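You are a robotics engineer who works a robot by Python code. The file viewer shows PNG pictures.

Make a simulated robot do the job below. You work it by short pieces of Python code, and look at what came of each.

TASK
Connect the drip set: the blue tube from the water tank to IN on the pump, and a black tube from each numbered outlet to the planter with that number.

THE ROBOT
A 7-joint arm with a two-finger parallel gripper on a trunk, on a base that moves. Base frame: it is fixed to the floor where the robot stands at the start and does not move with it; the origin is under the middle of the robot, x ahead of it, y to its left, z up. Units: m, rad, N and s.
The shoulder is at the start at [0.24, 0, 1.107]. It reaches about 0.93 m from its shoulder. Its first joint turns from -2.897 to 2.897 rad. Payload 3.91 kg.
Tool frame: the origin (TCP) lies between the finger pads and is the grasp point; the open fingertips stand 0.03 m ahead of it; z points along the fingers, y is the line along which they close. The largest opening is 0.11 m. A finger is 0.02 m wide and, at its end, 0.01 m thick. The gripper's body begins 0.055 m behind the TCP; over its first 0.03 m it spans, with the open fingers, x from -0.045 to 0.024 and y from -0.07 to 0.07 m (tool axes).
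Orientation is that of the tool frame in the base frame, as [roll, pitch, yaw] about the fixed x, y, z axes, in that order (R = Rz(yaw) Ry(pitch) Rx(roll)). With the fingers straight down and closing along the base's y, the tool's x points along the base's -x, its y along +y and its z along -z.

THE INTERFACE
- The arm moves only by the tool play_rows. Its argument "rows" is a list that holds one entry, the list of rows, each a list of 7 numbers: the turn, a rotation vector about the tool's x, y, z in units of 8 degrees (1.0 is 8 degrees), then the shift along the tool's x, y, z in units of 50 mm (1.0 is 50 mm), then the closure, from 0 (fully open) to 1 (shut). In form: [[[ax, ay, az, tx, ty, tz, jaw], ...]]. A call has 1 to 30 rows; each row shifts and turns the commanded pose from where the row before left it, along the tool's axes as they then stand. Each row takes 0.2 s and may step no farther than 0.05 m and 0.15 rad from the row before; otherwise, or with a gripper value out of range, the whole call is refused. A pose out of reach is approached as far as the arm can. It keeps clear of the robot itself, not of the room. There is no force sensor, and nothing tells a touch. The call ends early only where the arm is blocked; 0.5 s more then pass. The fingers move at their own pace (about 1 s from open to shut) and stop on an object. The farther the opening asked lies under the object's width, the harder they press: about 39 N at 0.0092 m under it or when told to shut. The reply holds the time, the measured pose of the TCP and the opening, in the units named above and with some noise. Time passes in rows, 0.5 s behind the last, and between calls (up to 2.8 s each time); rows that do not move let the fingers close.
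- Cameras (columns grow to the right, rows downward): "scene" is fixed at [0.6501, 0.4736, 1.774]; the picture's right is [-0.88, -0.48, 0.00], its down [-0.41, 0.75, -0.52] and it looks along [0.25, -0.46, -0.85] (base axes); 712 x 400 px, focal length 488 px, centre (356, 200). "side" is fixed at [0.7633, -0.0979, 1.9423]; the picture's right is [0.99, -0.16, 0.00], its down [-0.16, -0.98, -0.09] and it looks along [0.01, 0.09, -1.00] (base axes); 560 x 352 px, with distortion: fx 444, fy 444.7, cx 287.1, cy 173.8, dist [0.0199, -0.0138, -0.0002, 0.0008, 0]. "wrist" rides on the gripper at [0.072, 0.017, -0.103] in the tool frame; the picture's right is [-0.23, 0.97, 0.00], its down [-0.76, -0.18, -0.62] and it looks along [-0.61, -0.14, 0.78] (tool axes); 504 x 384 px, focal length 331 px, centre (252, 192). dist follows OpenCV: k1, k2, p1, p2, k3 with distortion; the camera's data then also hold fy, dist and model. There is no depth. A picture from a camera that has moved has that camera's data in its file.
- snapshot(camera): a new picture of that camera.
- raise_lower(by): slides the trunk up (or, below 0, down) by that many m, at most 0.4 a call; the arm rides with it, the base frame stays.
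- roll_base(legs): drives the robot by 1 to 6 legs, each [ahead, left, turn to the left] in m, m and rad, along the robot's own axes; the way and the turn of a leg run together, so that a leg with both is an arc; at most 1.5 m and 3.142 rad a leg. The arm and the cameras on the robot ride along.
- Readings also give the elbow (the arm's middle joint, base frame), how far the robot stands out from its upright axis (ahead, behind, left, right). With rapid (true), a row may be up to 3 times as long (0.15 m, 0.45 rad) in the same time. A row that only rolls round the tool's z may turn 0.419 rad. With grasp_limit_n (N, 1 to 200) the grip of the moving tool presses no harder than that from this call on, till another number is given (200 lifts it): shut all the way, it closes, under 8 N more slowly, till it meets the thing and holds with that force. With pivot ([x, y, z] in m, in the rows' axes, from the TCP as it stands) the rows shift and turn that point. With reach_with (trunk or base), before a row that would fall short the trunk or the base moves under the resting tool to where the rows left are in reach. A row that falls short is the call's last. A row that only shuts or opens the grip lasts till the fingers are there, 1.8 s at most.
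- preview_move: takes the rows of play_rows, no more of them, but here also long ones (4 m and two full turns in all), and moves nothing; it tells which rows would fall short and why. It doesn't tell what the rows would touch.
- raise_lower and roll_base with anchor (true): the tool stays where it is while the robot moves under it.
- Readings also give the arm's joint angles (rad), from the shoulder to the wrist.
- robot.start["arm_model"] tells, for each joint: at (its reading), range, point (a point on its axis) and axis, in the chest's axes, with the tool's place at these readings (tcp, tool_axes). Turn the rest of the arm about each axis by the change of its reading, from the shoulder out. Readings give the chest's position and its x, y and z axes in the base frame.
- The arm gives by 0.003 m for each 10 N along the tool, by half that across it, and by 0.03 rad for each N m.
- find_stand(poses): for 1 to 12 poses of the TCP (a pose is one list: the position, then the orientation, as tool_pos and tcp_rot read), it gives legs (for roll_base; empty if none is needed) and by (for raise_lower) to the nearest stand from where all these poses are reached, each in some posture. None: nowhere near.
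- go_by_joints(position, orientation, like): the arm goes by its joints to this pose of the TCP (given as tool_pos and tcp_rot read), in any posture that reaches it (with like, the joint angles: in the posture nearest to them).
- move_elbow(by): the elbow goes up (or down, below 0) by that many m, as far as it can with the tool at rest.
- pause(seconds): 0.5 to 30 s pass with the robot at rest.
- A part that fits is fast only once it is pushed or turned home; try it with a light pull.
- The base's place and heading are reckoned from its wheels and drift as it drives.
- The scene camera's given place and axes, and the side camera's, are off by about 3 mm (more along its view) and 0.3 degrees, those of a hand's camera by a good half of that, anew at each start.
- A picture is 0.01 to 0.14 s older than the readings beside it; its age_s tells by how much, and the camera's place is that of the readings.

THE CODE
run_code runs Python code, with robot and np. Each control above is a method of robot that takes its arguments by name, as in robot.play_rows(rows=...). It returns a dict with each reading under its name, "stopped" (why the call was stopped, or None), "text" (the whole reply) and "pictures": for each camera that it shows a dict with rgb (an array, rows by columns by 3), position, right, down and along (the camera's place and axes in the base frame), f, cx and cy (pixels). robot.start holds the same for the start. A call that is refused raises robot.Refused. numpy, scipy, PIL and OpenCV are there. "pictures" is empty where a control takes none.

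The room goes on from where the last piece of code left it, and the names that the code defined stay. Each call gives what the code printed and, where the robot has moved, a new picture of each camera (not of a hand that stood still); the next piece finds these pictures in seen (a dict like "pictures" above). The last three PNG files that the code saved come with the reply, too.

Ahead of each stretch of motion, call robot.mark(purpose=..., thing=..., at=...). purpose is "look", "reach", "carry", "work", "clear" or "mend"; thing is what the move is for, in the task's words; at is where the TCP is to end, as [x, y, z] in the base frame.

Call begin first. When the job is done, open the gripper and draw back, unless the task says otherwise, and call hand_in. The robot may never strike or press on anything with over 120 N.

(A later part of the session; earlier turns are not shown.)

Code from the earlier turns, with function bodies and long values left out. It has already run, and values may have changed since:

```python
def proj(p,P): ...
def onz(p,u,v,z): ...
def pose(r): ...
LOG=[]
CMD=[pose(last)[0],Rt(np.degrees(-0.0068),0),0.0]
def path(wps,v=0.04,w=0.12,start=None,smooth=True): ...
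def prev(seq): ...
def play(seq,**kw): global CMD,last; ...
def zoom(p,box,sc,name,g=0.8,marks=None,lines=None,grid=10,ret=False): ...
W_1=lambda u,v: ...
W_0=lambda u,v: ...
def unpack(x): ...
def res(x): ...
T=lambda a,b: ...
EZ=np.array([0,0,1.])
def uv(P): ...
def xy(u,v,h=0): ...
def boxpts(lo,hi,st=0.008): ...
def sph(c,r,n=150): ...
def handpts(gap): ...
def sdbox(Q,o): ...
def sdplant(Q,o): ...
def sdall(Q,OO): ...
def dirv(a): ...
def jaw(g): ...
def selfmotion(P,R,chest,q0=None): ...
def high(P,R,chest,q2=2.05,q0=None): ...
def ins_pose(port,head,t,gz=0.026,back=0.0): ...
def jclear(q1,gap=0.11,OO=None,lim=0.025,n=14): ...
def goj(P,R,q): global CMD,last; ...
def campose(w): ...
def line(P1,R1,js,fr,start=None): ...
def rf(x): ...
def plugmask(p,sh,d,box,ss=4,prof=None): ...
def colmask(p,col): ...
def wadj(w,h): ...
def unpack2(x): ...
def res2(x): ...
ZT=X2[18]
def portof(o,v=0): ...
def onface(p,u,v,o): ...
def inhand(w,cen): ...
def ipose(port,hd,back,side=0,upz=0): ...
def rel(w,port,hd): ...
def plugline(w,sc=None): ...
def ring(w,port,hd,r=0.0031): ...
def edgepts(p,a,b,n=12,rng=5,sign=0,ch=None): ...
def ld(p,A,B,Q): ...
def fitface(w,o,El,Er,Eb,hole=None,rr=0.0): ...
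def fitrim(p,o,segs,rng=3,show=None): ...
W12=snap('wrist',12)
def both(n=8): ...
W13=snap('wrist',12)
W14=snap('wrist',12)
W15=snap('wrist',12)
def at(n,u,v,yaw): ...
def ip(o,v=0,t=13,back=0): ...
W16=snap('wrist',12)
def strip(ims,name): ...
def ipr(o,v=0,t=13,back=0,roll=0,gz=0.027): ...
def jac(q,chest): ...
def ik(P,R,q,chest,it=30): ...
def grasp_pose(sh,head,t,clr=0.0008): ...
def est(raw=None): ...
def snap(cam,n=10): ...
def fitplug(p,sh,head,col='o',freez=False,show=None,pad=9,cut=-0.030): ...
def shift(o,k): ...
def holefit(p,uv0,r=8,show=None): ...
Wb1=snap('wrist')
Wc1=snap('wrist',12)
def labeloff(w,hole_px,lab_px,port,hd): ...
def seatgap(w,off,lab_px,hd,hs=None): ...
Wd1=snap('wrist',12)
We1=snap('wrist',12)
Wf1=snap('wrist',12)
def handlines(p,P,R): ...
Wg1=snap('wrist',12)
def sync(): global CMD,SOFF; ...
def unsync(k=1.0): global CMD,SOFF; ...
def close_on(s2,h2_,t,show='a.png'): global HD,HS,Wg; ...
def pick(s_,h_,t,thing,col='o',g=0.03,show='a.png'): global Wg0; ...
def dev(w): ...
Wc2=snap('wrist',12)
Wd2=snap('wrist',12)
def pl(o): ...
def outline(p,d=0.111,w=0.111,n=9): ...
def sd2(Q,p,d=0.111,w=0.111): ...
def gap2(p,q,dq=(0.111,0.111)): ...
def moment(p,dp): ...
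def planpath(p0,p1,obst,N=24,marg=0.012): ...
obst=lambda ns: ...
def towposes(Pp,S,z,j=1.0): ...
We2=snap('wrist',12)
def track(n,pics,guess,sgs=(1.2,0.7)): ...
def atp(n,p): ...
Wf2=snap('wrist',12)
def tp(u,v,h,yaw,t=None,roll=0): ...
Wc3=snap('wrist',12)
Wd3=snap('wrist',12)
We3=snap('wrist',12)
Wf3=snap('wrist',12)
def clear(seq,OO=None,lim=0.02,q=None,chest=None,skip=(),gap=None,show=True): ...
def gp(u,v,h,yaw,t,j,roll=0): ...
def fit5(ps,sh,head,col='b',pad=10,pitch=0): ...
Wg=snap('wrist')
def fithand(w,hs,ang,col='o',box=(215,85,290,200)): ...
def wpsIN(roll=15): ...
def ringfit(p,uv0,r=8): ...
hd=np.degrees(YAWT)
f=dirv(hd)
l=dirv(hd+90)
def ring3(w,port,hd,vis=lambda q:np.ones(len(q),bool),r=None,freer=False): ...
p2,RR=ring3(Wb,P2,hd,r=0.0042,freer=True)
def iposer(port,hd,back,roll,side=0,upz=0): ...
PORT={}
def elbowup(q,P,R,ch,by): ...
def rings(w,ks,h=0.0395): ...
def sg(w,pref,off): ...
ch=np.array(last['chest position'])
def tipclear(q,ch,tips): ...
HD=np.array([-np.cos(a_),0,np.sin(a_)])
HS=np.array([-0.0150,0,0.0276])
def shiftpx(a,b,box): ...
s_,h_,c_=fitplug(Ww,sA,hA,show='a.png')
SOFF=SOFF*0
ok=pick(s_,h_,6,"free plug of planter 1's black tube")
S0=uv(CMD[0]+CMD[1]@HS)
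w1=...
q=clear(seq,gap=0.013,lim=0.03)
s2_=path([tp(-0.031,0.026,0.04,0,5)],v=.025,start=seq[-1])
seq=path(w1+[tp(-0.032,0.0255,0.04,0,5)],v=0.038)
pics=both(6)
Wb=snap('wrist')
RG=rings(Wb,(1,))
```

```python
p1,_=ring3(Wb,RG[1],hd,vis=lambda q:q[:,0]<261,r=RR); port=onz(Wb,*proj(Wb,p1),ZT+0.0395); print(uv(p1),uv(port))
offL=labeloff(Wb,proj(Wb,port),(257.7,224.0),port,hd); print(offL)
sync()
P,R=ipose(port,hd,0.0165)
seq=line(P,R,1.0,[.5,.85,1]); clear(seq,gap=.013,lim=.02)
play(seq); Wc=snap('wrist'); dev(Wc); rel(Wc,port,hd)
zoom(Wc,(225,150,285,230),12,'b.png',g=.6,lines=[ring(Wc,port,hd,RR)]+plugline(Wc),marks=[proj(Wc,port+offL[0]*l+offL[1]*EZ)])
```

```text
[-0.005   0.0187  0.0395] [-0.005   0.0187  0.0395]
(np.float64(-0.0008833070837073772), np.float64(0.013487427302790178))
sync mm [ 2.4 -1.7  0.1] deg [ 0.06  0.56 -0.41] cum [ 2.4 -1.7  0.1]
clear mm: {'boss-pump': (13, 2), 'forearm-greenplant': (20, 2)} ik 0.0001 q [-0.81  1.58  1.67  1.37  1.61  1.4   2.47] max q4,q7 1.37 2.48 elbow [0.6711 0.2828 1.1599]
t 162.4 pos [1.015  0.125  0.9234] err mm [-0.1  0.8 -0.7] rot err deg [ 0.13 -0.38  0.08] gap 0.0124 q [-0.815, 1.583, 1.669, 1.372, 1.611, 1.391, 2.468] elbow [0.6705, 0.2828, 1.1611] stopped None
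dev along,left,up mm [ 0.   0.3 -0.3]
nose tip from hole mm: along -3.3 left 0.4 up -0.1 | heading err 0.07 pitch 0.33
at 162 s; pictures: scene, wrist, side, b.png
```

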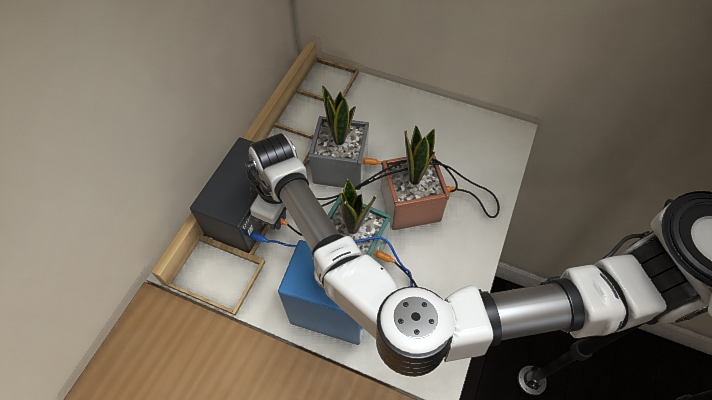

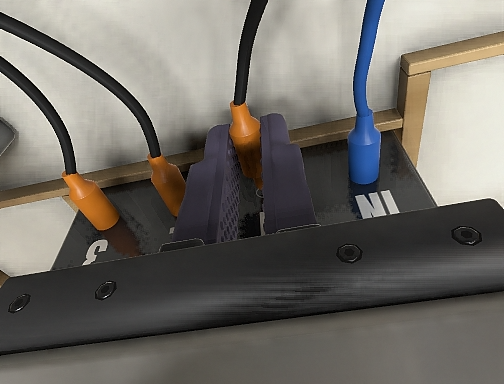

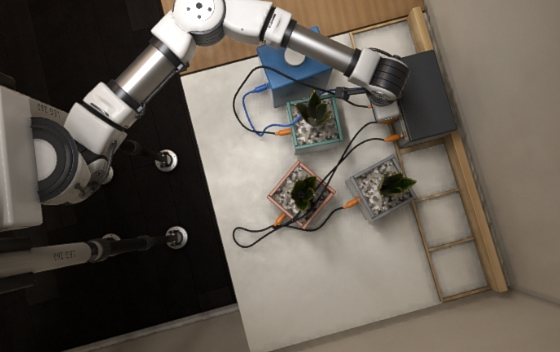

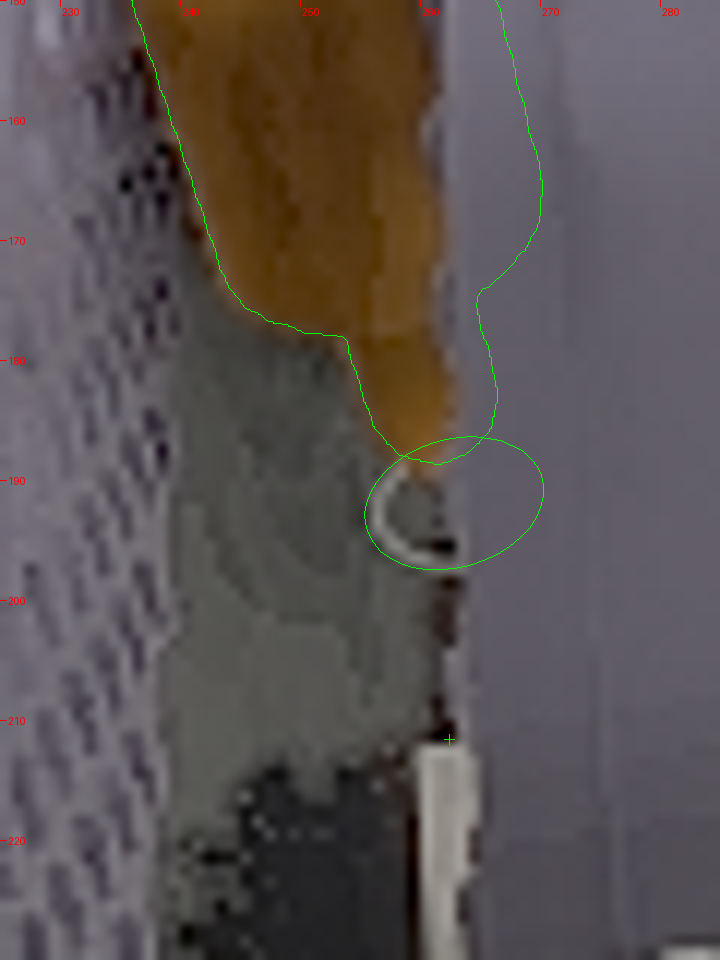

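```python
robot.mark(purpose="work",thing="planter 1's tube into outlet 1",at=ipose(port,hd,0)[0].tolist())
P0=CMD[0]+0.0000*l-0.0002*EZ; R=CMD[1]
play([(P0+k*f,R,1.0) for k in (0.002,0.0065,0.011)]); Wd=snap('wrist',4); dev(Wd); rel(Wd,port,hd)
if (Wd['P']-CMD[0])@f>-0.004:
    play([(P0+k*f,R,1.0) for k in (0.016,0.0205,0.0235)]); Wd=snap('wrist'); dev(Wd); rel(Wd,port,hd)
zoom(Wd,(225,140,285,230),10,'a.png',g=.45,lines=plugline(Wd),marks=[proj(Wd,port+offL[0]*l+offL[1]*EZ)])
```

```text
t 163.3 pos [1.0242 0.1264 0.9227] err mm [-1.9  1.2 -1.2] rot err deg [0.2  0.03 0.26] gap 0.0124 q [-0.785, 1.58, 1.669, 1.318, 1.606, 1.395, 2.491] elbow [0.677, 0.2766, 1.1586] stopped None
dev along,left,up mm [-1.5 -0.1 -0.3]
nose tip from hole mm: along 6.0 left 0.1 up -0.5 | heading err 0.23 pitch 0.03
t 164.2 pos [1.034  0.1257 0.9242] err mm [-4.5 -0.8  0.3] rot err deg [-0.08  0.46  0.12] gap 0.0124 q [-0.754, 1.576, 1.667, 1.255, 1.593, 1.401, 2.525] elbow [0.6836, 0.2657, 1.1595] stopped None
dev along,left,up mm [-5.  -1.  -0.3]
nose tip from hole mm: along 14.8 left -0.9 up -0.8 | heading err 0.12 pitch -0.48
at 164 s; pictures: scene, wrist, side, a.png
```

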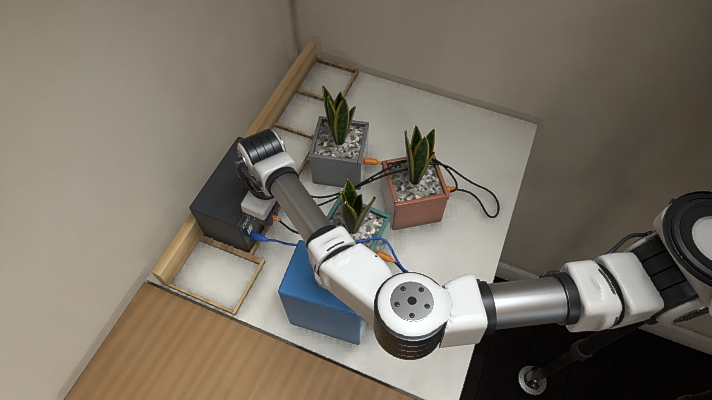

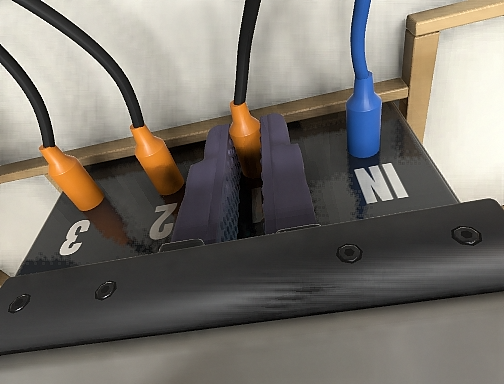

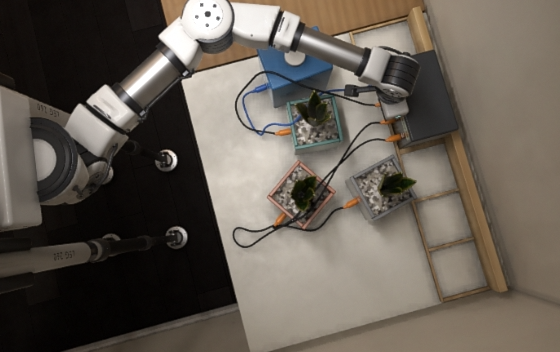

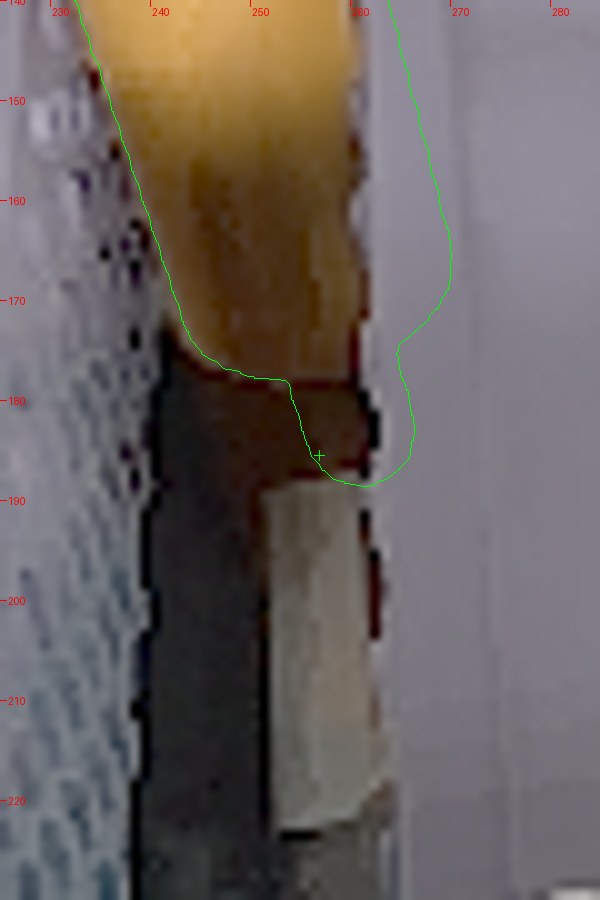

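```python
print(seatgap(Wd,offL,(256,188.1),hd))
P0=CMD[0].copy()
play([(P0-k*f,R,1.0) for k in (0.005,0.0105)]); We=snap('wrist'); dev(We); rel(We,port,hd)
print('label',shiftpx(Wd,We,(245,182,262,228)),'IN',shiftpx(Wd,We,(350,160,415,210)),'bar',shiftpx(Wd,We,(390,20,440,100)),'plug',shiftpx(Wd,We,(226,95,262,130)))
ims=[zoom(w_,(225,140,285,230),7,None,g=.45,lines=plugline(w_),ret=True) for w_ in (Wd,We)]; strip(ims,'a.png')
```

```text
[0.25 0.06]
t 165.0 pos [1.0304 0.1247 0.9234] err mm [ 2.3 -0.7 -0.5] rot err deg [-0.11 -0.98  0.16] gap 0.0124 q [-0.78, 1.578, 1.667, 1.307, 1.609, 1.381, 2.498] elbow [0.6788, 0.2758, 1.1605] stopped None
dev along,left,up mm [ 1.6 -1.3 -0.9]
nose tip from hole mm: along 11.5 left -1.3 up -0.6 | heading err 0.11 pitch 0.83
label [-0.2   1.63] IN [-0.17  1.48] bar [0.5  5.14] plug [-0.03 -0.01]
at 165 s; pictures: scene, wrist, side, a.png
```

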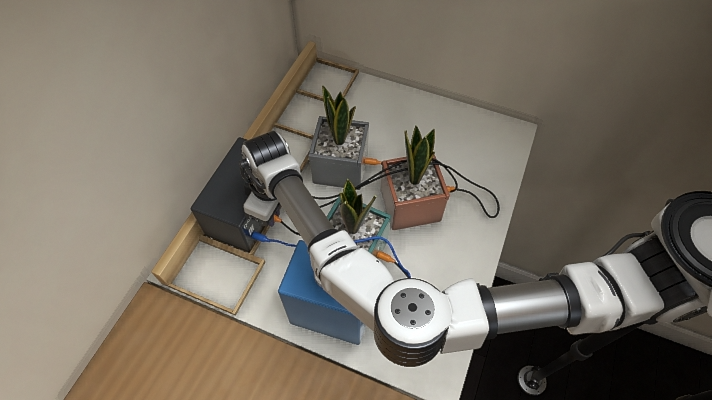

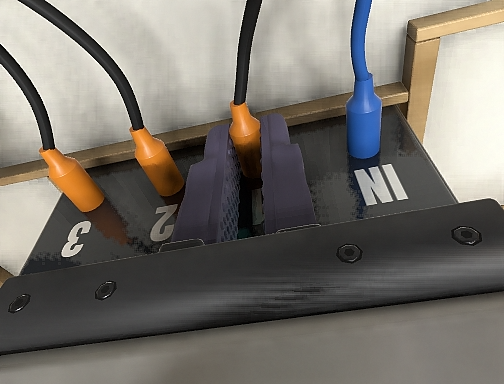

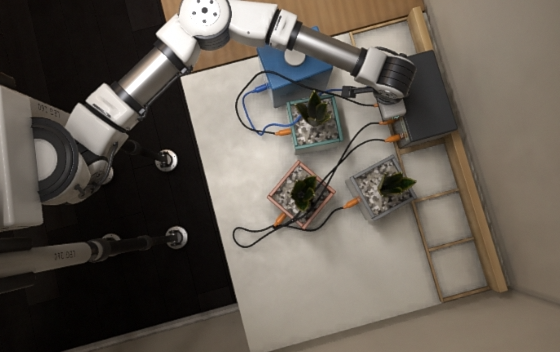

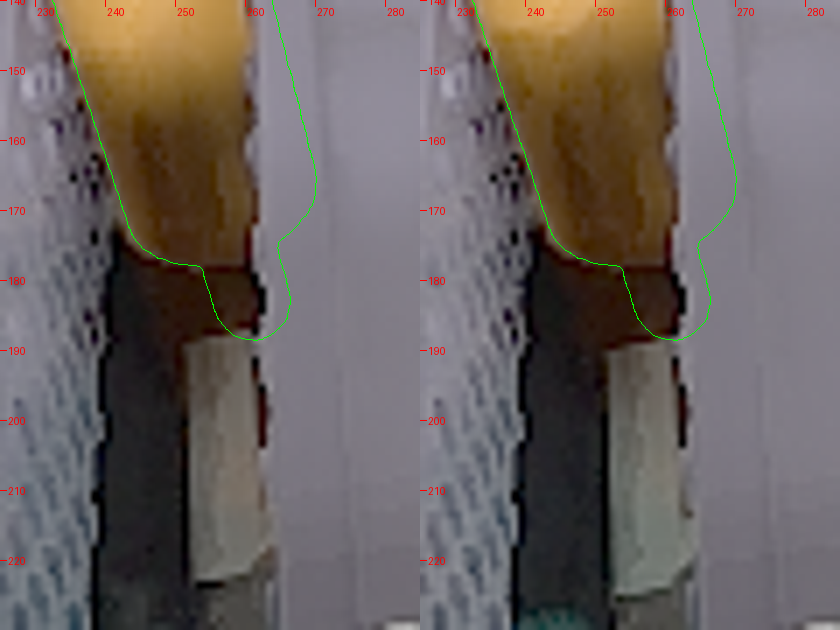

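```python
play([(P0-0.013*f,R,1.0)]); We2_=snap('wrist'); dev(We2_); rel(We2_,port,hd)
print('label',shiftpx(Wd,We2_,(245,182,262,228)),'IN',shiftpx(Wd,We2_,(350,160,415,210)),'bar',shiftpx(Wd,We2_,(390,20,440,100)),'plug',shiftpx(Wd,We2_,(226,95,262,130)))
```

```text
t 165.6 pos [1.0278 0.1241 0.9236] err mm [ 2.2 -1.1 -0.3] rot err deg [-0.16 -0.99  0.15] gap 0.0124 q [-0.789, 1.58, 1.667, 1.319, 1.611, 1.379, 2.492] elbow [0.6753, 0.278, 1.158] stopped None
dev along,left,up mm [ 1.9 -0.3 -0.3]
nose tip from hole mm: along 9.3 left -0.3 up -0.0 | heading err 0.16 pitch 0.95
label [0.46 4.86] IN [-0.36  5.57] bar [-0.16  9.48] plug [-0.02  0.02]
at 166 s; pictures: scene, wrist, side
```

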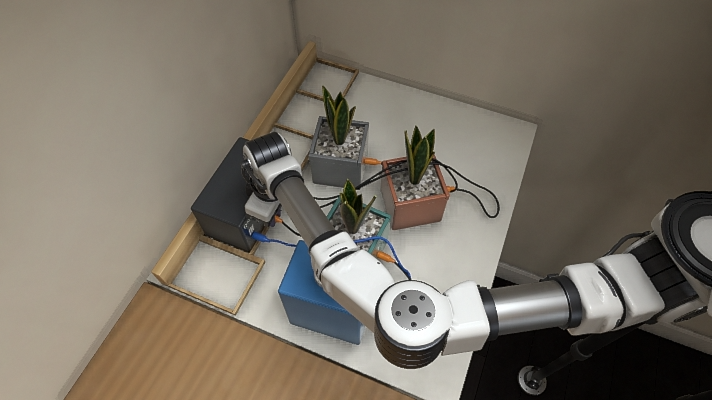

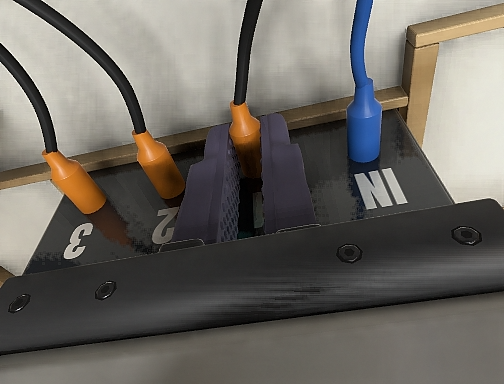

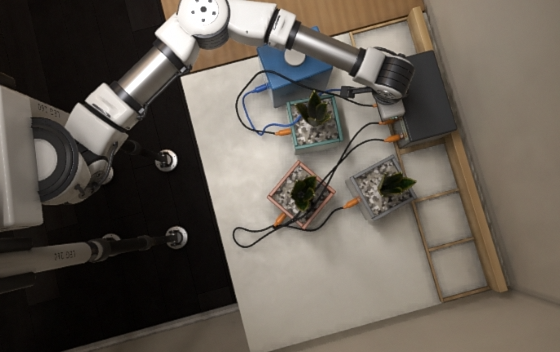

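```python
robot.mark(purpose="work",thing="planter 1's tube: draw clear of outlet 1 and press home again",at=ipose(port,hd,0)[0].tolist())
Pw=CMD[0].copy(); play([(Pw-k*f,R,1.0) for k in (0.004,0.009,0.013)]); Wc=snap('wrist'); dev(Wc); rel(Wc,port,hd)
zoom(Wc,(225,150,285,230),12,'b.png',g=.6,lines=[ring(Wc,port,hd,RR)]+plugline(Wc),marks=[proj(Wc,port+offL[0]*l+offL[1]*EZ)])
```

```text
t 166.6 pos [1.0129 0.1236 0.9229] err mm [ 0.2 -0.3 -1. ] rot err deg [ 0.   -0.34  0.24] gap 0.0124 q [-0.822, 1.583, 1.67, 1.386, 1.609, 1.386, 2.459] elbow [0.6668, 0.2857, 1.1565] stopped None
dev along,left,up mm [-0.  -0.7 -0.7]
nose tip from hole mm: along -5.9 left -0.7 up -0.7 | heading err 0.21 pitch 0.35
at 167 s; pictures: scene, wrist, side, b.png
```

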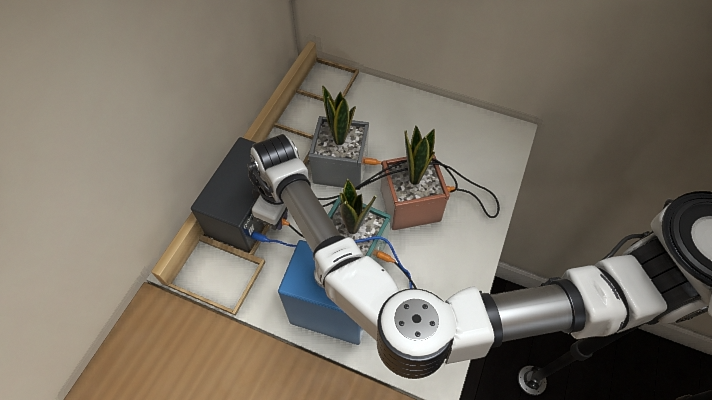

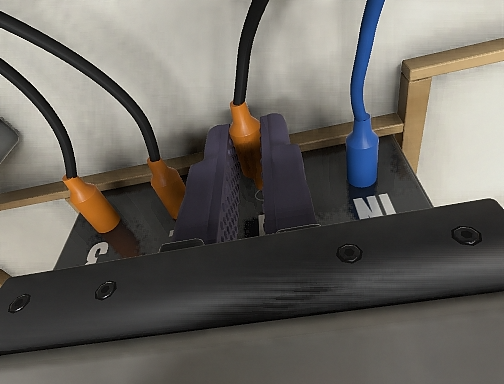

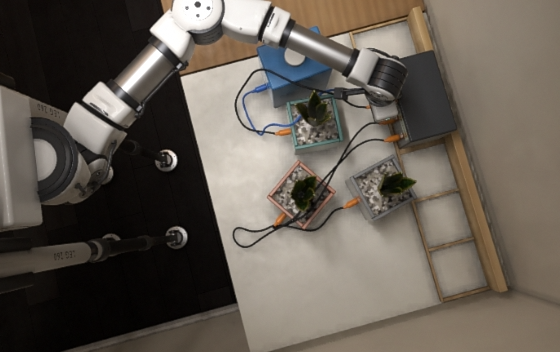

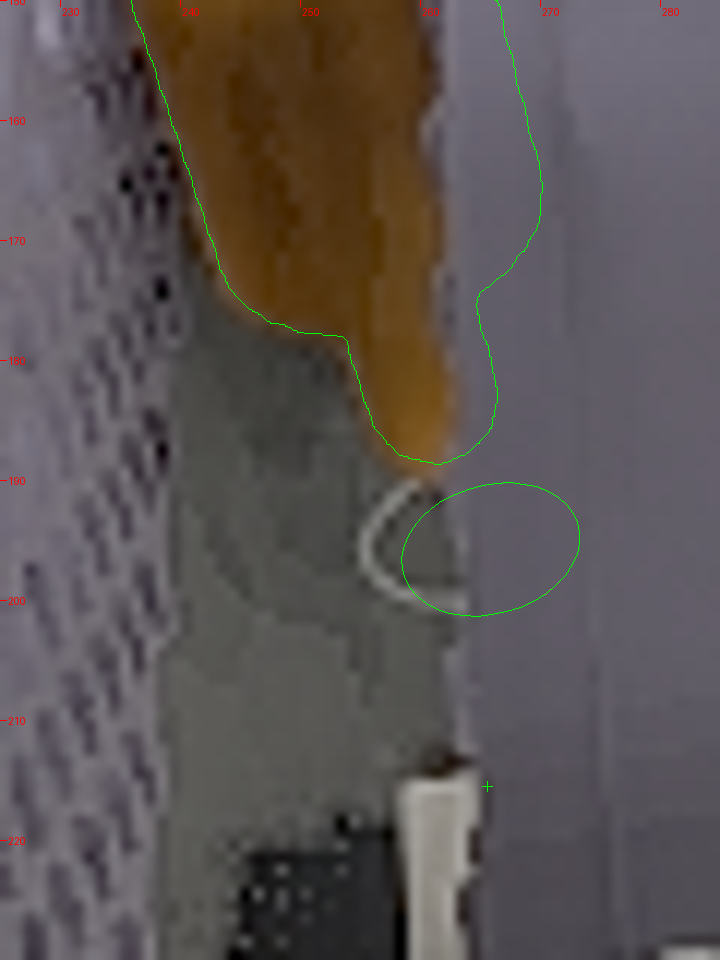

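```python
g=onz(Wc,*(proj(Wc,port)+[-3.1,-0.6]),ZT+0.0395); p1,_=ring3(Wc,g,hd,vis=lambda q:(q[:,0]<262)&(q[:,1]>191),r=RR); port=onz(Wc,*proj(Wc,p1),ZT+0.0395); print(uv(g),uv(port)); rel(Wc,port,hd)
tip=Wc['P']+Wc['R']@(HS+0.013*HD); d_=port-tip
P0=CMD[0]+0.8*(d_@l)*l+0.6*d_[2]*EZ; gap_=d_@f; print(gap_)
play([(P0+k*f,R,1.0) for k in (0.002,gap_+0.002,gap_+0.007)]); Wd=snap('wrist',4); dev(Wd); rel(Wd,port,hd)
if (Wd['P']-CMD[0])@f>-0.004:
    play([(P0+(gap_+k)*f,R,1.0) for k in (0.013,0.019,0.023,0.025)]); Wd1_=snap('wrist'); dev(Wd1_); rel(Wd1_,port,hd)
    zoom(Wd1_,(225,140,285,230),10,'a.png',g=.45,lines=plugline(Wd1_))
```

```text
[-0.0058  0.0173  0.0395] [-0.0063  0.0174  0.0395]
nose tip from hole mm: along -4.6 left 0.6 up -0.7 | heading err 0.21 pitch 0.35
0.004618342410934177
t 167.5 pos [1.0216 0.1231 0.9252] err mm [-2.7 -1.5  0.9] rot err deg [-0.03 -0.05  0.3 ] gap 0.0124 q [-0.792, 1.581, 1.67, 1.332, 1.6, 1.393, 2.485] elbow [0.6747, 0.2779, 1.1593] stopped None
dev along,left,up mm [-2.7 -1.7 -0.6]
nose tip from hole mm: along 4.1 left -0.8 up -0.4 | heading err 0.19 pitch -0.04
t 168.6 pos [1.0343 0.1235 0.9236] err mm [-7.9 -2.8 -0.7] rot err deg [-0.1   0.69  0.01] gap 0.0124 q [-0.749, 1.576, 1.669, 1.248, 1.588, 1.403, 2.531] elbow [0.6857, 0.2677, 1.1589] stopped None
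dev along,left,up mm [-9.2 -1.9 -1.1]
nose tip from hole mm: along 15.3 left -1.1 up -1.3 | heading err -0.00 pitch -0.71
at 169 s; pictures: scene, wrist, side, a.png
```

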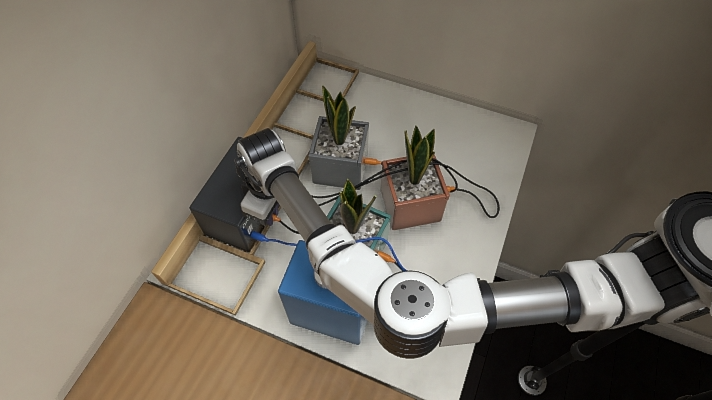

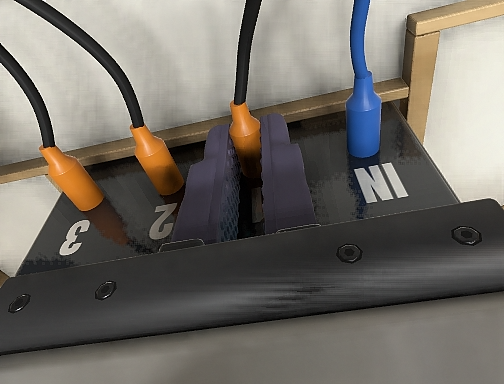

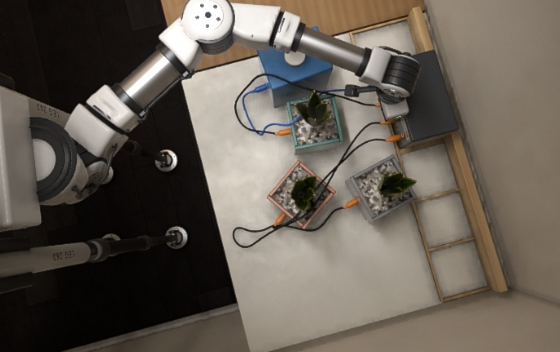

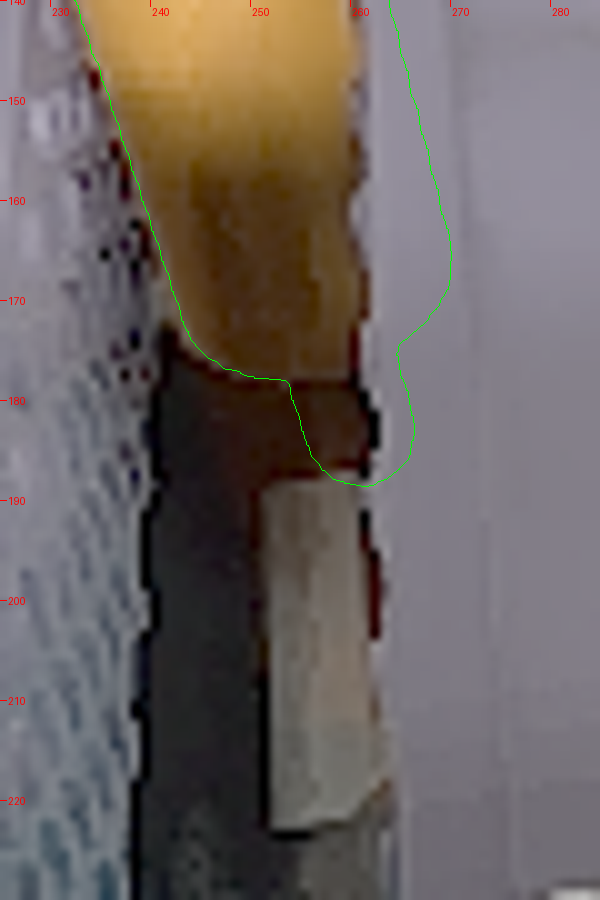

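```python
P0=CMD[0].copy(); Wd=Wd1_
play([(P0-k*f,R,1.0) for k in (0.005,0.011,0.0155)]); We=snap('wrist'); dev(We); rel(We,port,hd)
print('label',shiftpx(Wd,We,(245,182,262,228)),'IN',shiftpx(Wd,We,(350,160,415,210)),'bar',shiftpx(Wd,We,(390,20,440,100)),'plug',shiftpx(Wd,We,(226,95,262,130)))
```

```text
t 169.7 pos [1.0283 0.125  0.9229] err mm [ 1.5  0.2 -1.4] rot err deg [-0.17 -0.87  0.15] gap 0.0124 q [-0.785, 1.581, 1.67, 1.314, 1.606, 1.379, 2.494] elbow [0.6792, 0.2788, 1.1609] stopped None
dev along,left,up mm [ 1.6 -0.4 -1.1]
nose tip from hole mm: along 11.3 left 0.4 up -0.4 | heading err 0.12 pitch 0.78
label [0.25 3.53] IN [-0.22  4.24] bar [0.15 8.12] plug [-0.1   0.08]
at 170 s; pictures: scene, wrist, side
```

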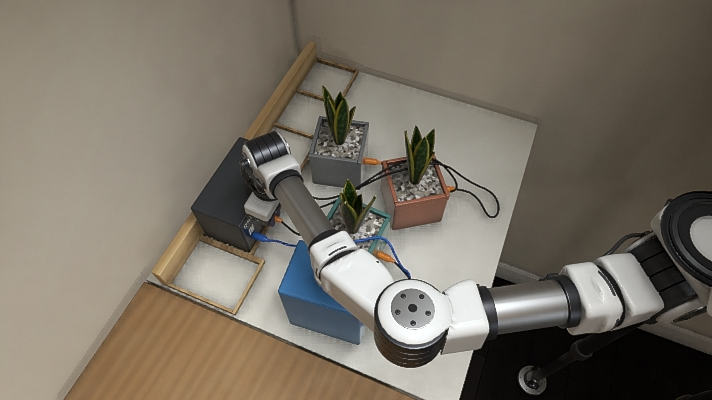

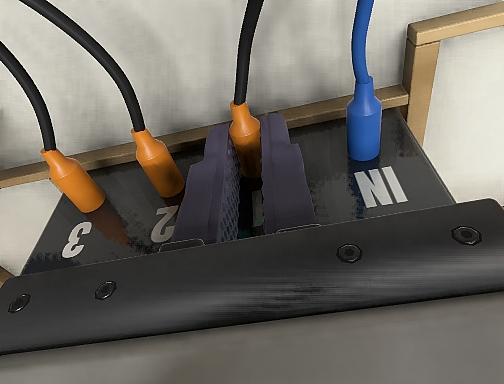

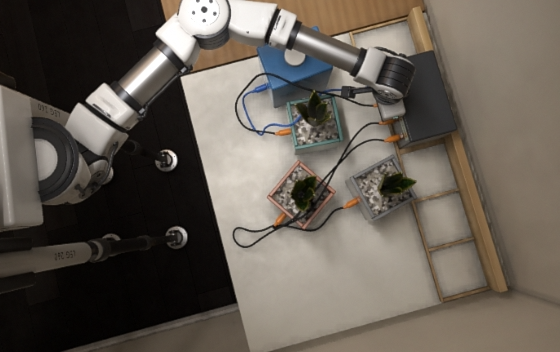

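```python
for r_ in LOG:
    P,R_=pose(r_); z=R_[:,2]; hx=-R_[:,0]; hdg=np.degrees(np.arctan2(hx[1],hx[0])); tl=np.degrees(np.arcsin(hx[2]))
    if abs(P[2]-0.925)<0.012 and r_['finger_gap']<0.015: print(r_['time_s'],np.round(uv(P),4),'head',round(hdg,2),'tilt',round(tl,2))
```

```text
13.7 [-0.2309 -0.1977  0.0666] head 17.57 tilt 12.95
14.8 [-0.2084 -0.2012  0.0638] head 17.57 tilt 12.72
16.1 [-0.1967 -0.1969  0.0645] head 17.68 tilt 12.38
17.2 [-0.1888 -0.1958  0.0659] head 17.68 tilt 12.38
18.2 [-0.1801 -0.1931  0.0668] head 17.68 tilt 12.26
19.7 [-0.1548 -0.1888  0.0658] head 17.45 tilt 12.2
20.4 [-0.1508 -0.187   0.0667] head 17.51 tilt 12.03
21.6 [-0.1576 -0.1882  0.0649] head 17.57 tilt 12.89
22.6 [-0.1631 -0.1927  0.0661] head 19.4 tilt 12.95
23.3 [-0.1623 -0.1934  0.066 ] head 19.29 tilt 12.49
35.0 [-0.3753  0.1284  0.0665] head 11.55 tilt 23.89
38.5 [-0.358   0.1217  0.066 ] head 11.72 tilt 23.84
40.1 [-0.343   0.123   0.0675] head 11.44 tilt 23.15
40.9 [-0.3383  0.1231  0.066 ] head 11.44 tilt 23.03
41.5 [-0.3269  0.1243  0.0661] head 11.32 tilt 23.03
42.5 [-0.3317  0.1239  0.0651] head 11.38 tilt 23.84
43.8 [-0.305   0.1279  0.0656] head 11.15 tilt 23.32
53.3 [-0.3259 -0.0156  0.0658] head 9.6 tilt 12.83
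54.4 [-0.311  -0.0255  0.0646] head 9.83 tilt 12.89
55.8 [-0.2902 -0.0234  0.0666] head 9.95 tilt 12.26
57.4 [-0.2567 -0.0187  0.0666] head 9.72 tilt 12.2
58.9 [-0.2718 -0.0829  0.0659] head 32.35 tilt 12.55
61.1 [-0.3318 -0.1861  0.0667] head 37.91 tilt 12.38
72.1 [-0.1763 -0.0044  0.0634] head 5.36 tilt 11.46
74.6 [-0.1632 -0.0097  0.0694] head 5.53 tilt 11.86
76.6 [-0.1441 -0.01    0.0659] head 5.65 tilt 11.06
77.6 [-0.1427 -0.0109  0.0673] head 5.65 tilt 11.06
78.8 [-0.171  -0.001   0.0655] head 1.41 tilt 12.61
81.5 [-0.2717  0.0119  0.0651] head 1.35 tilt 12.72
104.7 [-0.0534  0.065   0.0698] head 3.76 tilt 11.06
105.6 [-0.0429  0.0629  0.0677] head 3.36 tilt 10.49
106.6 [-0.0327  0.0651  0.0688] head 3.36 tilt 10.37
107.4 [-0.0243  0.0646  0.0678] head 3.36 tilt 9.97
108.2 [-0.0264  0.0647  0.0683] head 3.3 tilt 10.94
108.7 [-0.0268  0.0642  0.0674] head 3.19 tilt 11.06
109.6 [-0.0238  0.0648  0.0677] head 3.53 tilt 9.68
124.9 [-0.0549 -0.0611  0.0703] head 5.88 tilt 8.02
126.0 [-0.0385 -0.0673  0.0652] head 5.53 tilt 9.51
126.9 [-0.0316 -0.0677  0.0661] head 5.65 tilt 9.51
127.8 [-0.0233 -0.0696  0.0654] head 5.59 tilt 8.77
128.5 [-0.0227 -0.0684  0.0668] head 5.65 tilt 10.2
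144.3 [-0.0546 -0.0154  0.0655] head 5.65 tilt 5.39
145.2 [-0.0401 -0.0248  0.0673] head 5.76 tilt 5.9
146.2 [-0.0269 -0.0254  0.0652] head 5.88 tilt 5.67
147.0 [-0.021  -0.0251  0.0655] head 5.71 tilt 5.21
147.9 [-0.0229 -0.0251  0.0669] head 5.82 tilt 6.25
148.2 [-0.0233 -0.0251  0.0668] head 5.82 tilt 6.3
161.5 [-0.0462  0.0225  0.0672] head 5.25 tilt 4.53
162.4 [-0.0392  0.0196  0.0652] head 5.76 tilt 6.47
163.3 [-0.0299  0.0201  0.0645] head 5.94 tilt 6.07
164.2 [-0.0203  0.0184  0.066 ] head 5.82 tilt 5.61
165.0 [-0.0239  0.0178  0.0652] head 5.88 tilt 7.05
165.6 [-0.0266  0.0174  0.0654] head 5.88 tilt 7.05
166.6 [-0.0415  0.0184  0.0647] head 5.94 tilt 6.42
167.5 [-0.0329  0.017   0.067 ] head 5.99 tilt 6.13
168.6 [-0.0202  0.0162  0.0654] head 5.71 tilt 5.39
169.7 [-0.026   0.0183  0.0647] head 5.88 tilt 6.93
at 170 s; pictures: none, as the robot has not moved
```

```python
strip([zoom(w_,(232,160,272,225),6,'',g=0.5,grid=5,ret=True) for w_ in (Wc1,Wd1,We1,Wf1,Wg1)],'a.png')
strip([zoom(w_,(232,160,272,225),6,'',g=0.5,grid=5,ret=True) for w_ in (Wc2,Wd2,We2,Wf2)],'b.png')
strip([zoom(w_,(232,160,272,225),6,'',g=0.5,grid=5,ret=True) for w_ in (Wc3,Wd3,We3,Wf3)],'c.png')
for nm,a,bs in (('tank',We1,(Wc1,Wd1,Wf1,Wg1)),('red',Wd2,(Wc2,We2,Wf2)),('green',Wd3,(Wc3,We3,Wf3)),('grey',W13,(W12,W14,W15,W16))):
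    o=[]
    for b in bs:
        try: o.append(shiftpx(a,b,(243,178,262,228)))
        except Exception as e: o.append(None)
    print(nm,o)
```

```text
tank [array([0.72, 1.69]), array([-0.03, -0.03]), array([0.3 , 0.75]), array([0.19, 0.04])]
red [array([1.15, 5.18]), array([0.3 , 0.26]), array([-0.82,  0.61])]
green [array([0.1 , 0.36]), array([0.39, 1.37]), array([0.81, 6.14])]
grey [array([1.1 , 5.75]), array([0.09, 0.81]), array([0.16, 1.31]), array([0.15, 1.07])]
at 170 s; pictures: a.png, b.png, c.png
```

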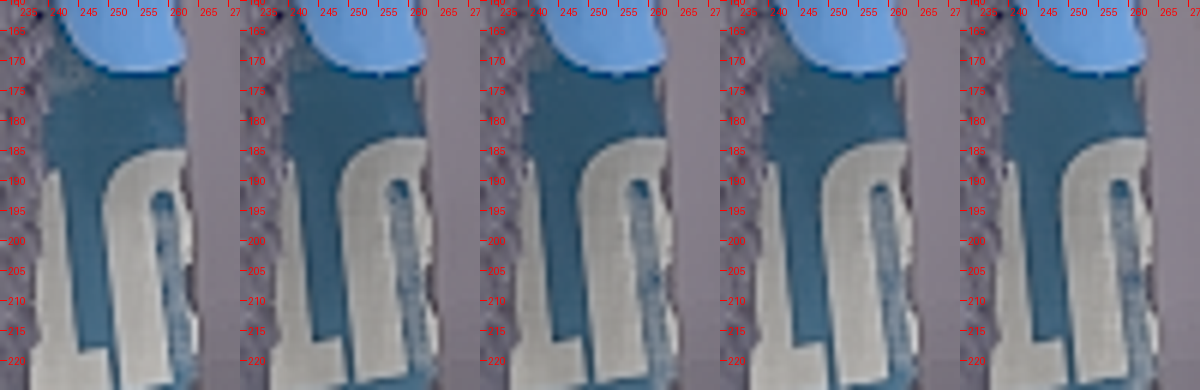

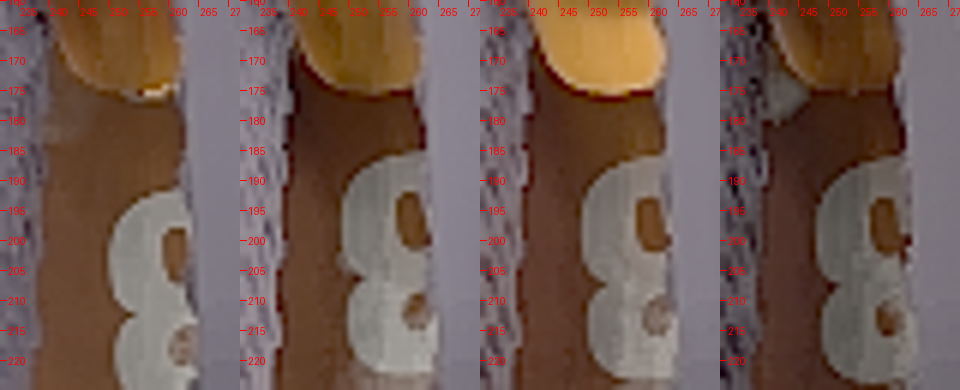

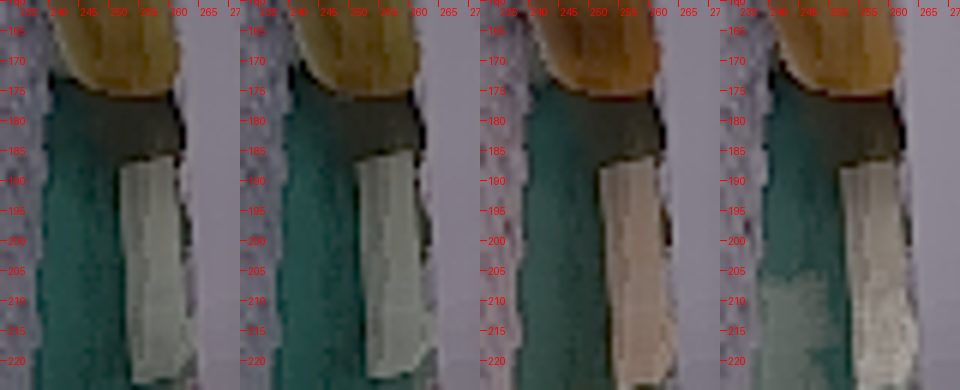

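```python
zoom(We1,(0,0,504,280),2,'a.png',g=.6); zoom(Wf1,(0,0,504,280),2,'b.png',g=.6)
for nm,w_ in (('b1',Wb1),('c1',Wc1),('d1',Wd1),('e1',We1),('f1',Wf1),('g1',Wg1)): print(nm,np.round(uv(w_['P']+0.03*w_['R'][:,2])*1e3,1))
for nm,w_ in (('13',W13),('14',W14),('15',W15),('16',W16)): print(nm,np.round(uv(w_['P']+0.03*w_['R'][:,2])*1e3,1))
for r_ in LOG[-12:]: print(r_['time_s'],r_['joint angles'],r_['chest position'])
```

```text
b1 [-346.3  123.7   38. ]
c1 [-331.6  125.1   39.3]
d1 [-327.   123.9   38.9]
e1 [-315.9  125.3   39. ]
f1 [-319.8  126.1   38.3]
g1 [-293.7  129.2   38.3]
13 [-145.6 -187.9   36.3]
14 [-150.2 -187.2   36.1]
15 [-158.4 -190.5   35.9]
16 [-156.9 -191.    34.8]
155.4 [-1.691, 1.766, 1.876, 2.519, 1.766, 1.325, 0.55] [0.2966, 0.0475, 1.1594]
156.3 [-1.696, 1.765, 1.88, 2.52, 1.77, 1.323, 0.55] [0.2966, 0.0475, 1.1594]
161.5 [-0.826, 1.585, 1.667, 1.377, 1.588, 1.419, 2.487] [0.2965, 0.0474, 1.1594]
162.4 [-0.815, 1.583, 1.669, 1.372, 1.611, 1.391, 2.468] [0.2966, 0.0474, 1.1594]
163.3 [-0.785, 1.58, 1.669, 1.318, 1.606, 1.395, 2.491] [0.2964, 0.0476, 1.1595]
164.2 [-0.754, 1.576, 1.667, 1.255, 1.593, 1.401, 2.525] [0.2949, 0.0477, 1.159]
165.0 [-0.78, 1.578, 1.667, 1.307, 1.609, 1.381, 2.498] [0.2958, 0.0482, 1.159]
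165.6 [-0.789, 1.58, 1.667, 1.319, 1.611, 1.379, 2.492] [0.2957, 0.0481, 1.159]
166.6 [-0.822, 1.583, 1.67, 1.386, 1.609, 1.386, 2.459] [0.2968, 0.0472, 1.159]
167.5 [-0.792, 1.581, 1.67, 1.332, 1.6, 1.393, 2.485] [0.2965, 0.0472, 1.159]
168.6 [-0.749, 1.576, 1.669, 1.248, 1.588, 1.403, 2.531] [0.2931, 0.047, 1.1587]
169.7 [-0.785, 1.581, 1.67, 1.314, 1.606, 1.379, 2.494] [0.2966, 0.0478, 1.1598]
at 170 s; pictures: a.png, b.png
```

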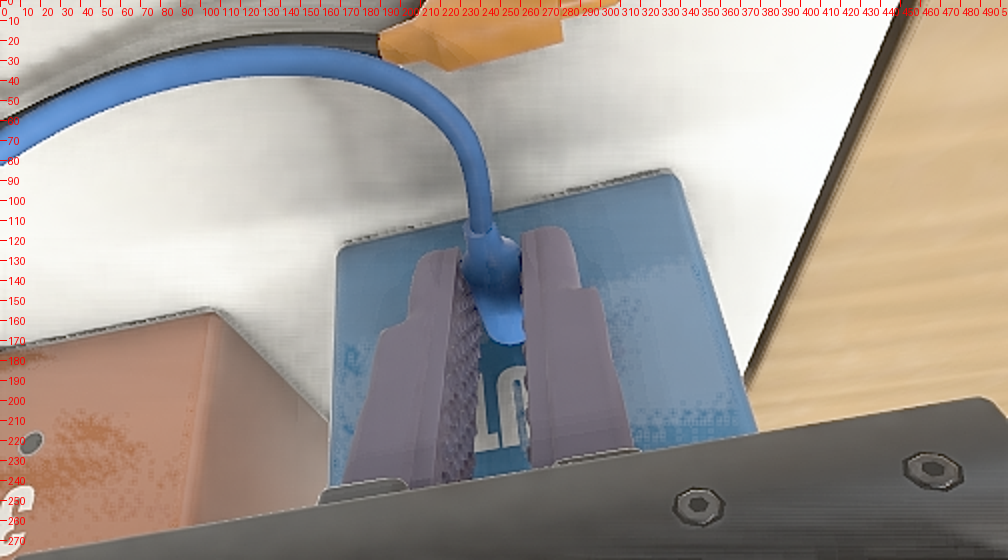

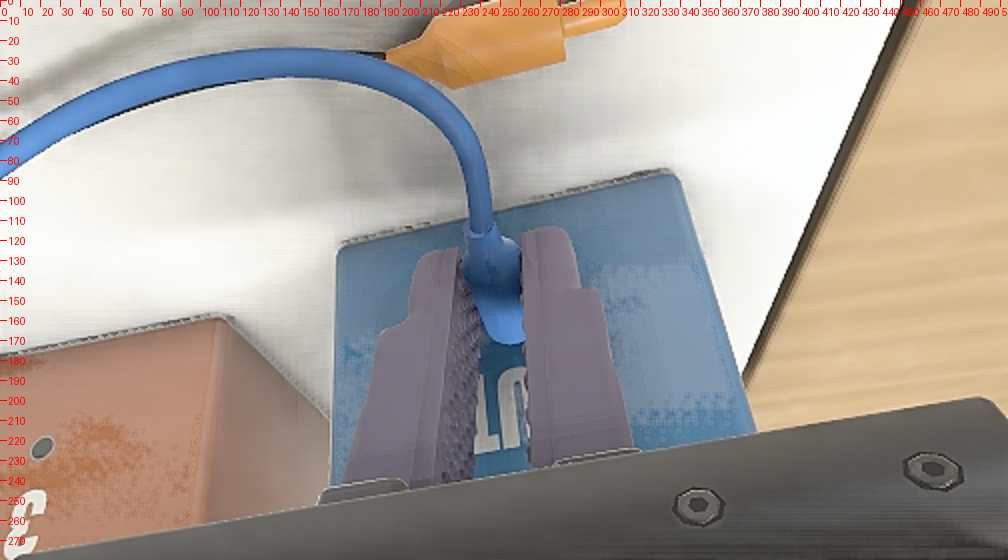

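```python
for r_ in LOG:
    P,R_=pose(r_); hx=-R_[:,0]; tl=np.degrees(np.arcsin(hx[2]))
    if abs(P[2]-0.925)<0.012 and r_['finger_gap']<0.015: print(r_['time_s'],np.round(uv(P)[0],4),'tilt',round(tl,2),'chest',r_['chest position'],'base',r_['robot x, y, heading'],'pitch mrad',round(1e3*r_['chest axes'][2][0],1),'yaw',round(1e3*r_['chest axes'][0][1],1))
```

```text
13.7 -0.2309 tilt 12.95 chest [0.2939, 0.0478, 1.1066] base [0.1523, 0.0477, -0.008] pitch mrad 0.0 yaw -6.8
14.8 -0.2084 tilt 12.72 chest [0.2938, 0.0478, 1.1066] base [0.1523, 0.0476, -0.008] pitch mrad -0.1 yaw -6.8
16.1 -0.1967 tilt 12.38 chest [0.2926, 0.0475, 1.107] base [0.1523, 0.0477, -0.008] pitch mrad -0.8 yaw -6.7
17.2 -0.1888 tilt 12.38 chest [0.2927, 0.0475, 1.1069] base [0.1522, 0.0477, -0.008] pitch mrad -0.7 yaw -6.8
18.2 -0.1801 tilt 12.26 chest [0.2928, 0.0474, 1.1069] base [0.1523, 0.0477, -0.008] pitch mrad -0.7 yaw -6.8
19.7 -0.1548 tilt 12.2 chest [0.2923, 0.0473, 1.107] base [0.1522, 0.0476, -0.008] pitch mrad -1.1 yaw -7.0
20.4 -0.1508 tilt 12.03 chest [0.2924, 0.0475, 1.107] base [0.1523, 0.0477, -0.008] pitch mrad -1.1 yaw -6.8
21.6 -0.1576 tilt 12.89 chest [0.2937, 0.0474, 1.1059] base [0.1523, 0.0477, -0.008] pitch mrad 0.3 yaw -6.5
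22.6 -0.1631 tilt 12.95 chest [0.2934, 0.0474, 1.106] base [0.1523, 0.0477, -0.008] pitch mrad 0.0 yaw -6.8
23.3 -0.1623 tilt 12.49 chest [0.293, 0.047, 1.1071] base [0.1522, 0.0476, -0.008] pitch mrad -0.6 yaw -7.1
35.0 -0.3753 tilt 23.89 chest [0.2341, 0.0486, 1.16] base [0.0912, 0.0498, -0.009] pitch mrad 0.0 yaw -7.4
38.5 -0.358 tilt 23.84 chest [0.2338, 0.0487, 1.1607] base [0.0911, 0.0498, -0.009] pitch mrad 0.0 yaw -7.3
40.1 -0.343 tilt 23.15 chest [0.2333, 0.0487, 1.1608] base [0.0911, 0.0498, -0.009] pitch mrad -0.5 yaw -7.3
40.9 -0.3383 tilt 23.03 chest [0.234, 0.047, 1.1616] base [0.0911, 0.0498, -0.009] pitch mrad -0.6 yaw -7.4
41.5 -0.3269 tilt 23.03 chest [0.2345, 0.0471, 1.1615] base [0.0912, 0.0498, -0.009] pitch mrad -0.1 yaw -7.4
42.5 -0.3317 tilt 23.84 chest [0.2348, 0.0491, 1.1607] base [0.0912, 0.0498, -0.009] pitch mrad 0.4 yaw -7.4
43.8 -0.305 tilt 23.32 chest [0.2345, 0.049, 1.1607] base [0.0912, 0.0498, -0.009] pitch mrad 0.2 yaw -7.4
53.3 -0.3259 tilt 12.83 chest [0.2331, 0.0475, 1.1613] base [0.0912, 0.0498, -0.009] pitch mrad 0.0 yaw -7.4
54.4 -0.311 tilt 12.89 chest [0.2333, 0.0475, 1.1613] base [0.0912, 0.0498, -0.009] pitch mrad 0.1 yaw -7.3
55.8 -0.2902 tilt 12.26 chest [0.2333, 0.0475, 1.1612] base [0.0912, 0.0498, -0.009] pitch mrad 0.2 yaw -7.4
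57.4 -0.2567 tilt 12.2 chest [0.2329, 0.0474, 1.1614] base [0.0912, 0.0498, -0.009] pitch mrad -0.4 yaw -7.4
58.9 -0.2718 tilt 12.55 chest [0.2336, 0.0477, 1.1612] base [0.0912, 0.0498, -0.009] pitch mrad 0.5 yaw -7.4
61.1 -0.3318 tilt 12.38 chest [0.236, 0.048, 1.1609] base [0.0912, 0.0498, -0.009] pitch mrad 0.7 yaw -7.3
72.1 -0.1763 tilt 11.46 chest [0.2349, 0.0471, 1.1576] base [0.0911, 0.0498, -0.009] pitch mrad 0.2 yaw -7.3
74.6 -0.1632 tilt 11.86 chest [0.2347, 0.0471, 1.1577] base [0.0912, 0.0498, -0.009] pitch mrad -0.1 yaw -7.4
76.6 -0.1441 tilt 11.06 chest [0.2335, 0.0478, 1.1573] base [0.0911, 0.0499, -0.009] pitch mrad -0.4 yaw -7.3
77.6 -0.1427 tilt 11.06 chest [0.2334, 0.0477, 1.1573] base [0.0911, 0.0498, -0.009] pitch mrad -0.6 yaw -7.4
78.8 -0.171 tilt 12.61 chest [0.2347, 0.0482, 1.1569] base [0.0911, 0.0498, -0.009] pitch mrad 0.2 yaw -7.3
81.5 -0.2717 tilt 12.72 chest [0.2339, 0.0488, 1.1598] base [0.0912, 0.0498, -0.009] pitch mrad 0.1 yaw -7.3
104.7 -0.0534 tilt 11.06 chest [0.2959, 0.048, 1.1608] base [0.1541, 0.0491, -0.007] pitch mrad 0.0 yaw -7.1
105.6 -0.0429 tilt 10.49 chest [0.2959, 0.0479, 1.1608] base [0.1541, 0.0491, -0.007] pitch mrad 0.0 yaw -7.1
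106.6 -0.0327 tilt 10.37 chest [0.2957, 0.0479, 1.1608] base [0.154, 0.0491, -0.007] pitch mrad -0.2 yaw -7.1
107.4 -0.0243 tilt 9.97 chest [0.2947, 0.0483, 1.1607] base [0.154, 0.0491, -0.007] pitch mrad -1.0 yaw -7.1
108.2 -0.0264 tilt 10.94 chest [0.296, 0.0473, 1.16] base [0.1542, 0.049, -0.007] pitch mrad 0.3 yaw -7.3
108.7 -0.0268 tilt 11.06 chest [0.296, 0.0474, 1.16] base [0.1541, 0.0491, -0.007] pitch mrad 0.5 yaw -7.2
109.6 -0.0238 tilt 9.68 chest [0.2929, 0.0474, 1.1605] base [0.1538, 0.049, -0.007] pitch mrad -1.8 yaw -7.0
124.9 -0.0549 tilt 8.02 chest [0.2966, 0.0478, 1.1596] base [0.1541, 0.049, -0.007] pitch mrad -0.1 yaw -7.2
126.0 -0.0385 tilt 9.51 chest [0.2967, 0.0478, 1.1596] base [0.1541, 0.0491, -0.007] pitch mrad 0.0 yaw -7.1
126.9 -0.0316 tilt 9.51 chest [0.2963, 0.048, 1.1597] base [0.1541, 0.0491, -0.007] pitch mrad -0.4 yaw -7.0
127.8 -0.0233 tilt 8.77 chest [0.2933, 0.0485, 1.1598] base [0.1539, 0.0491, -0.007] pitch mrad -1.9 yaw -7.1
128.5 -0.0227 tilt 10.2 chest [0.2959, 0.0479, 1.1584] base [0.1562, 0.0466, -0.008] pitch mrad 0.1 yaw -7.2
144.3 -0.0546 tilt 5.39 chest [0.2961, 0.0486, 1.1589] base [0.1559, 0.0465, -0.008] pitch mrad -0.1 yaw -7.2
145.2 -0.0401 tilt 5.9 chest [0.2962, 0.0487, 1.1589] base [0.1559, 0.0466, -0.008] pitch mrad 0.0 yaw -7.1
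146.2 -0.0269 tilt 5.67 chest [0.296, 0.0487, 1.1589] base [0.1559, 0.0466, -0.008] pitch mrad -0.2 yaw -7.2
147.0 -0.021 tilt 5.21 chest [0.2946, 0.0481, 1.1598] base [0.1558, 0.0466, -0.008] pitch mrad -1.3 yaw -7.0
147.9 -0.0229 tilt 6.25 chest [0.2969, 0.0469, 1.1595] base [0.1561, 0.0465, -0.008] pitch mrad 0.5 yaw -7.2
148.2 -0.0233 tilt 6.3 chest [0.2968, 0.0469, 1.1595] base [0.1559, 0.0465, -0.008] pitch mrad 0.5 yaw -7.2
161.5 -0.0462 tilt 4.53 chest [0.2965, 0.0474, 1.1594] base [0.1559, 0.0466, -0.008] pitch mrad -0.1 yaw -7.2
162.4 -0.0392 tilt 6.47 chest [0.2966, 0.0474, 1.1594] base [0.1559, 0.0466, -0.008] pitch mrad 0.0 yaw -7.1
163.3 -0.0299 tilt 6.07 chest [0.2964, 0.0476, 1.1595] base [0.1559, 0.0466, -0.008] pitch mrad -0.2 yaw -6.9
164.2 -0.0203 tilt 5.61 chest [0.2949, 0.0477, 1.159] base [0.1558, 0.0465, -0.008] pitch mrad -1.0 yaw -7.2
165.0 -0.0239 tilt 7.05 chest [0.2958, 0.0482, 1.159] base [0.1561, 0.0466, -0.008] pitch mrad 0.4 yaw -7.2
165.6 -0.0266 tilt 7.05 chest [0.2957, 0.0481, 1.159] base [0.1559, 0.0465, -0.008] pitch mrad 0.6 yaw -7.3
166.6 -0.0415 tilt 6.42 chest [0.2968, 0.0472, 1.159] base [0.1559, 0.0466, -0.008] pitch mrad 0.0 yaw -7.1
167.5 -0.0329 tilt 6.13 chest [0.2965, 0.0472, 1.159] base [0.1558, 0.0466, -0.008] pitch mrad -0.2 yaw -7.1
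168.6 -0.0202 tilt 5.39 chest [0.2931, 0.047, 1.1587] base [0.1557, 0.0466, -0.008] pitch mrad -1.5 yaw -7.1
169.7 -0.026 tilt 6.93 chest [0.2966, 0.0478, 1.1598] base [0.1561, 0.0466, -0.008] pitch mrad 0.9 yaw -7.2
at 170 s; pictures: none, as the robot has not moved
```

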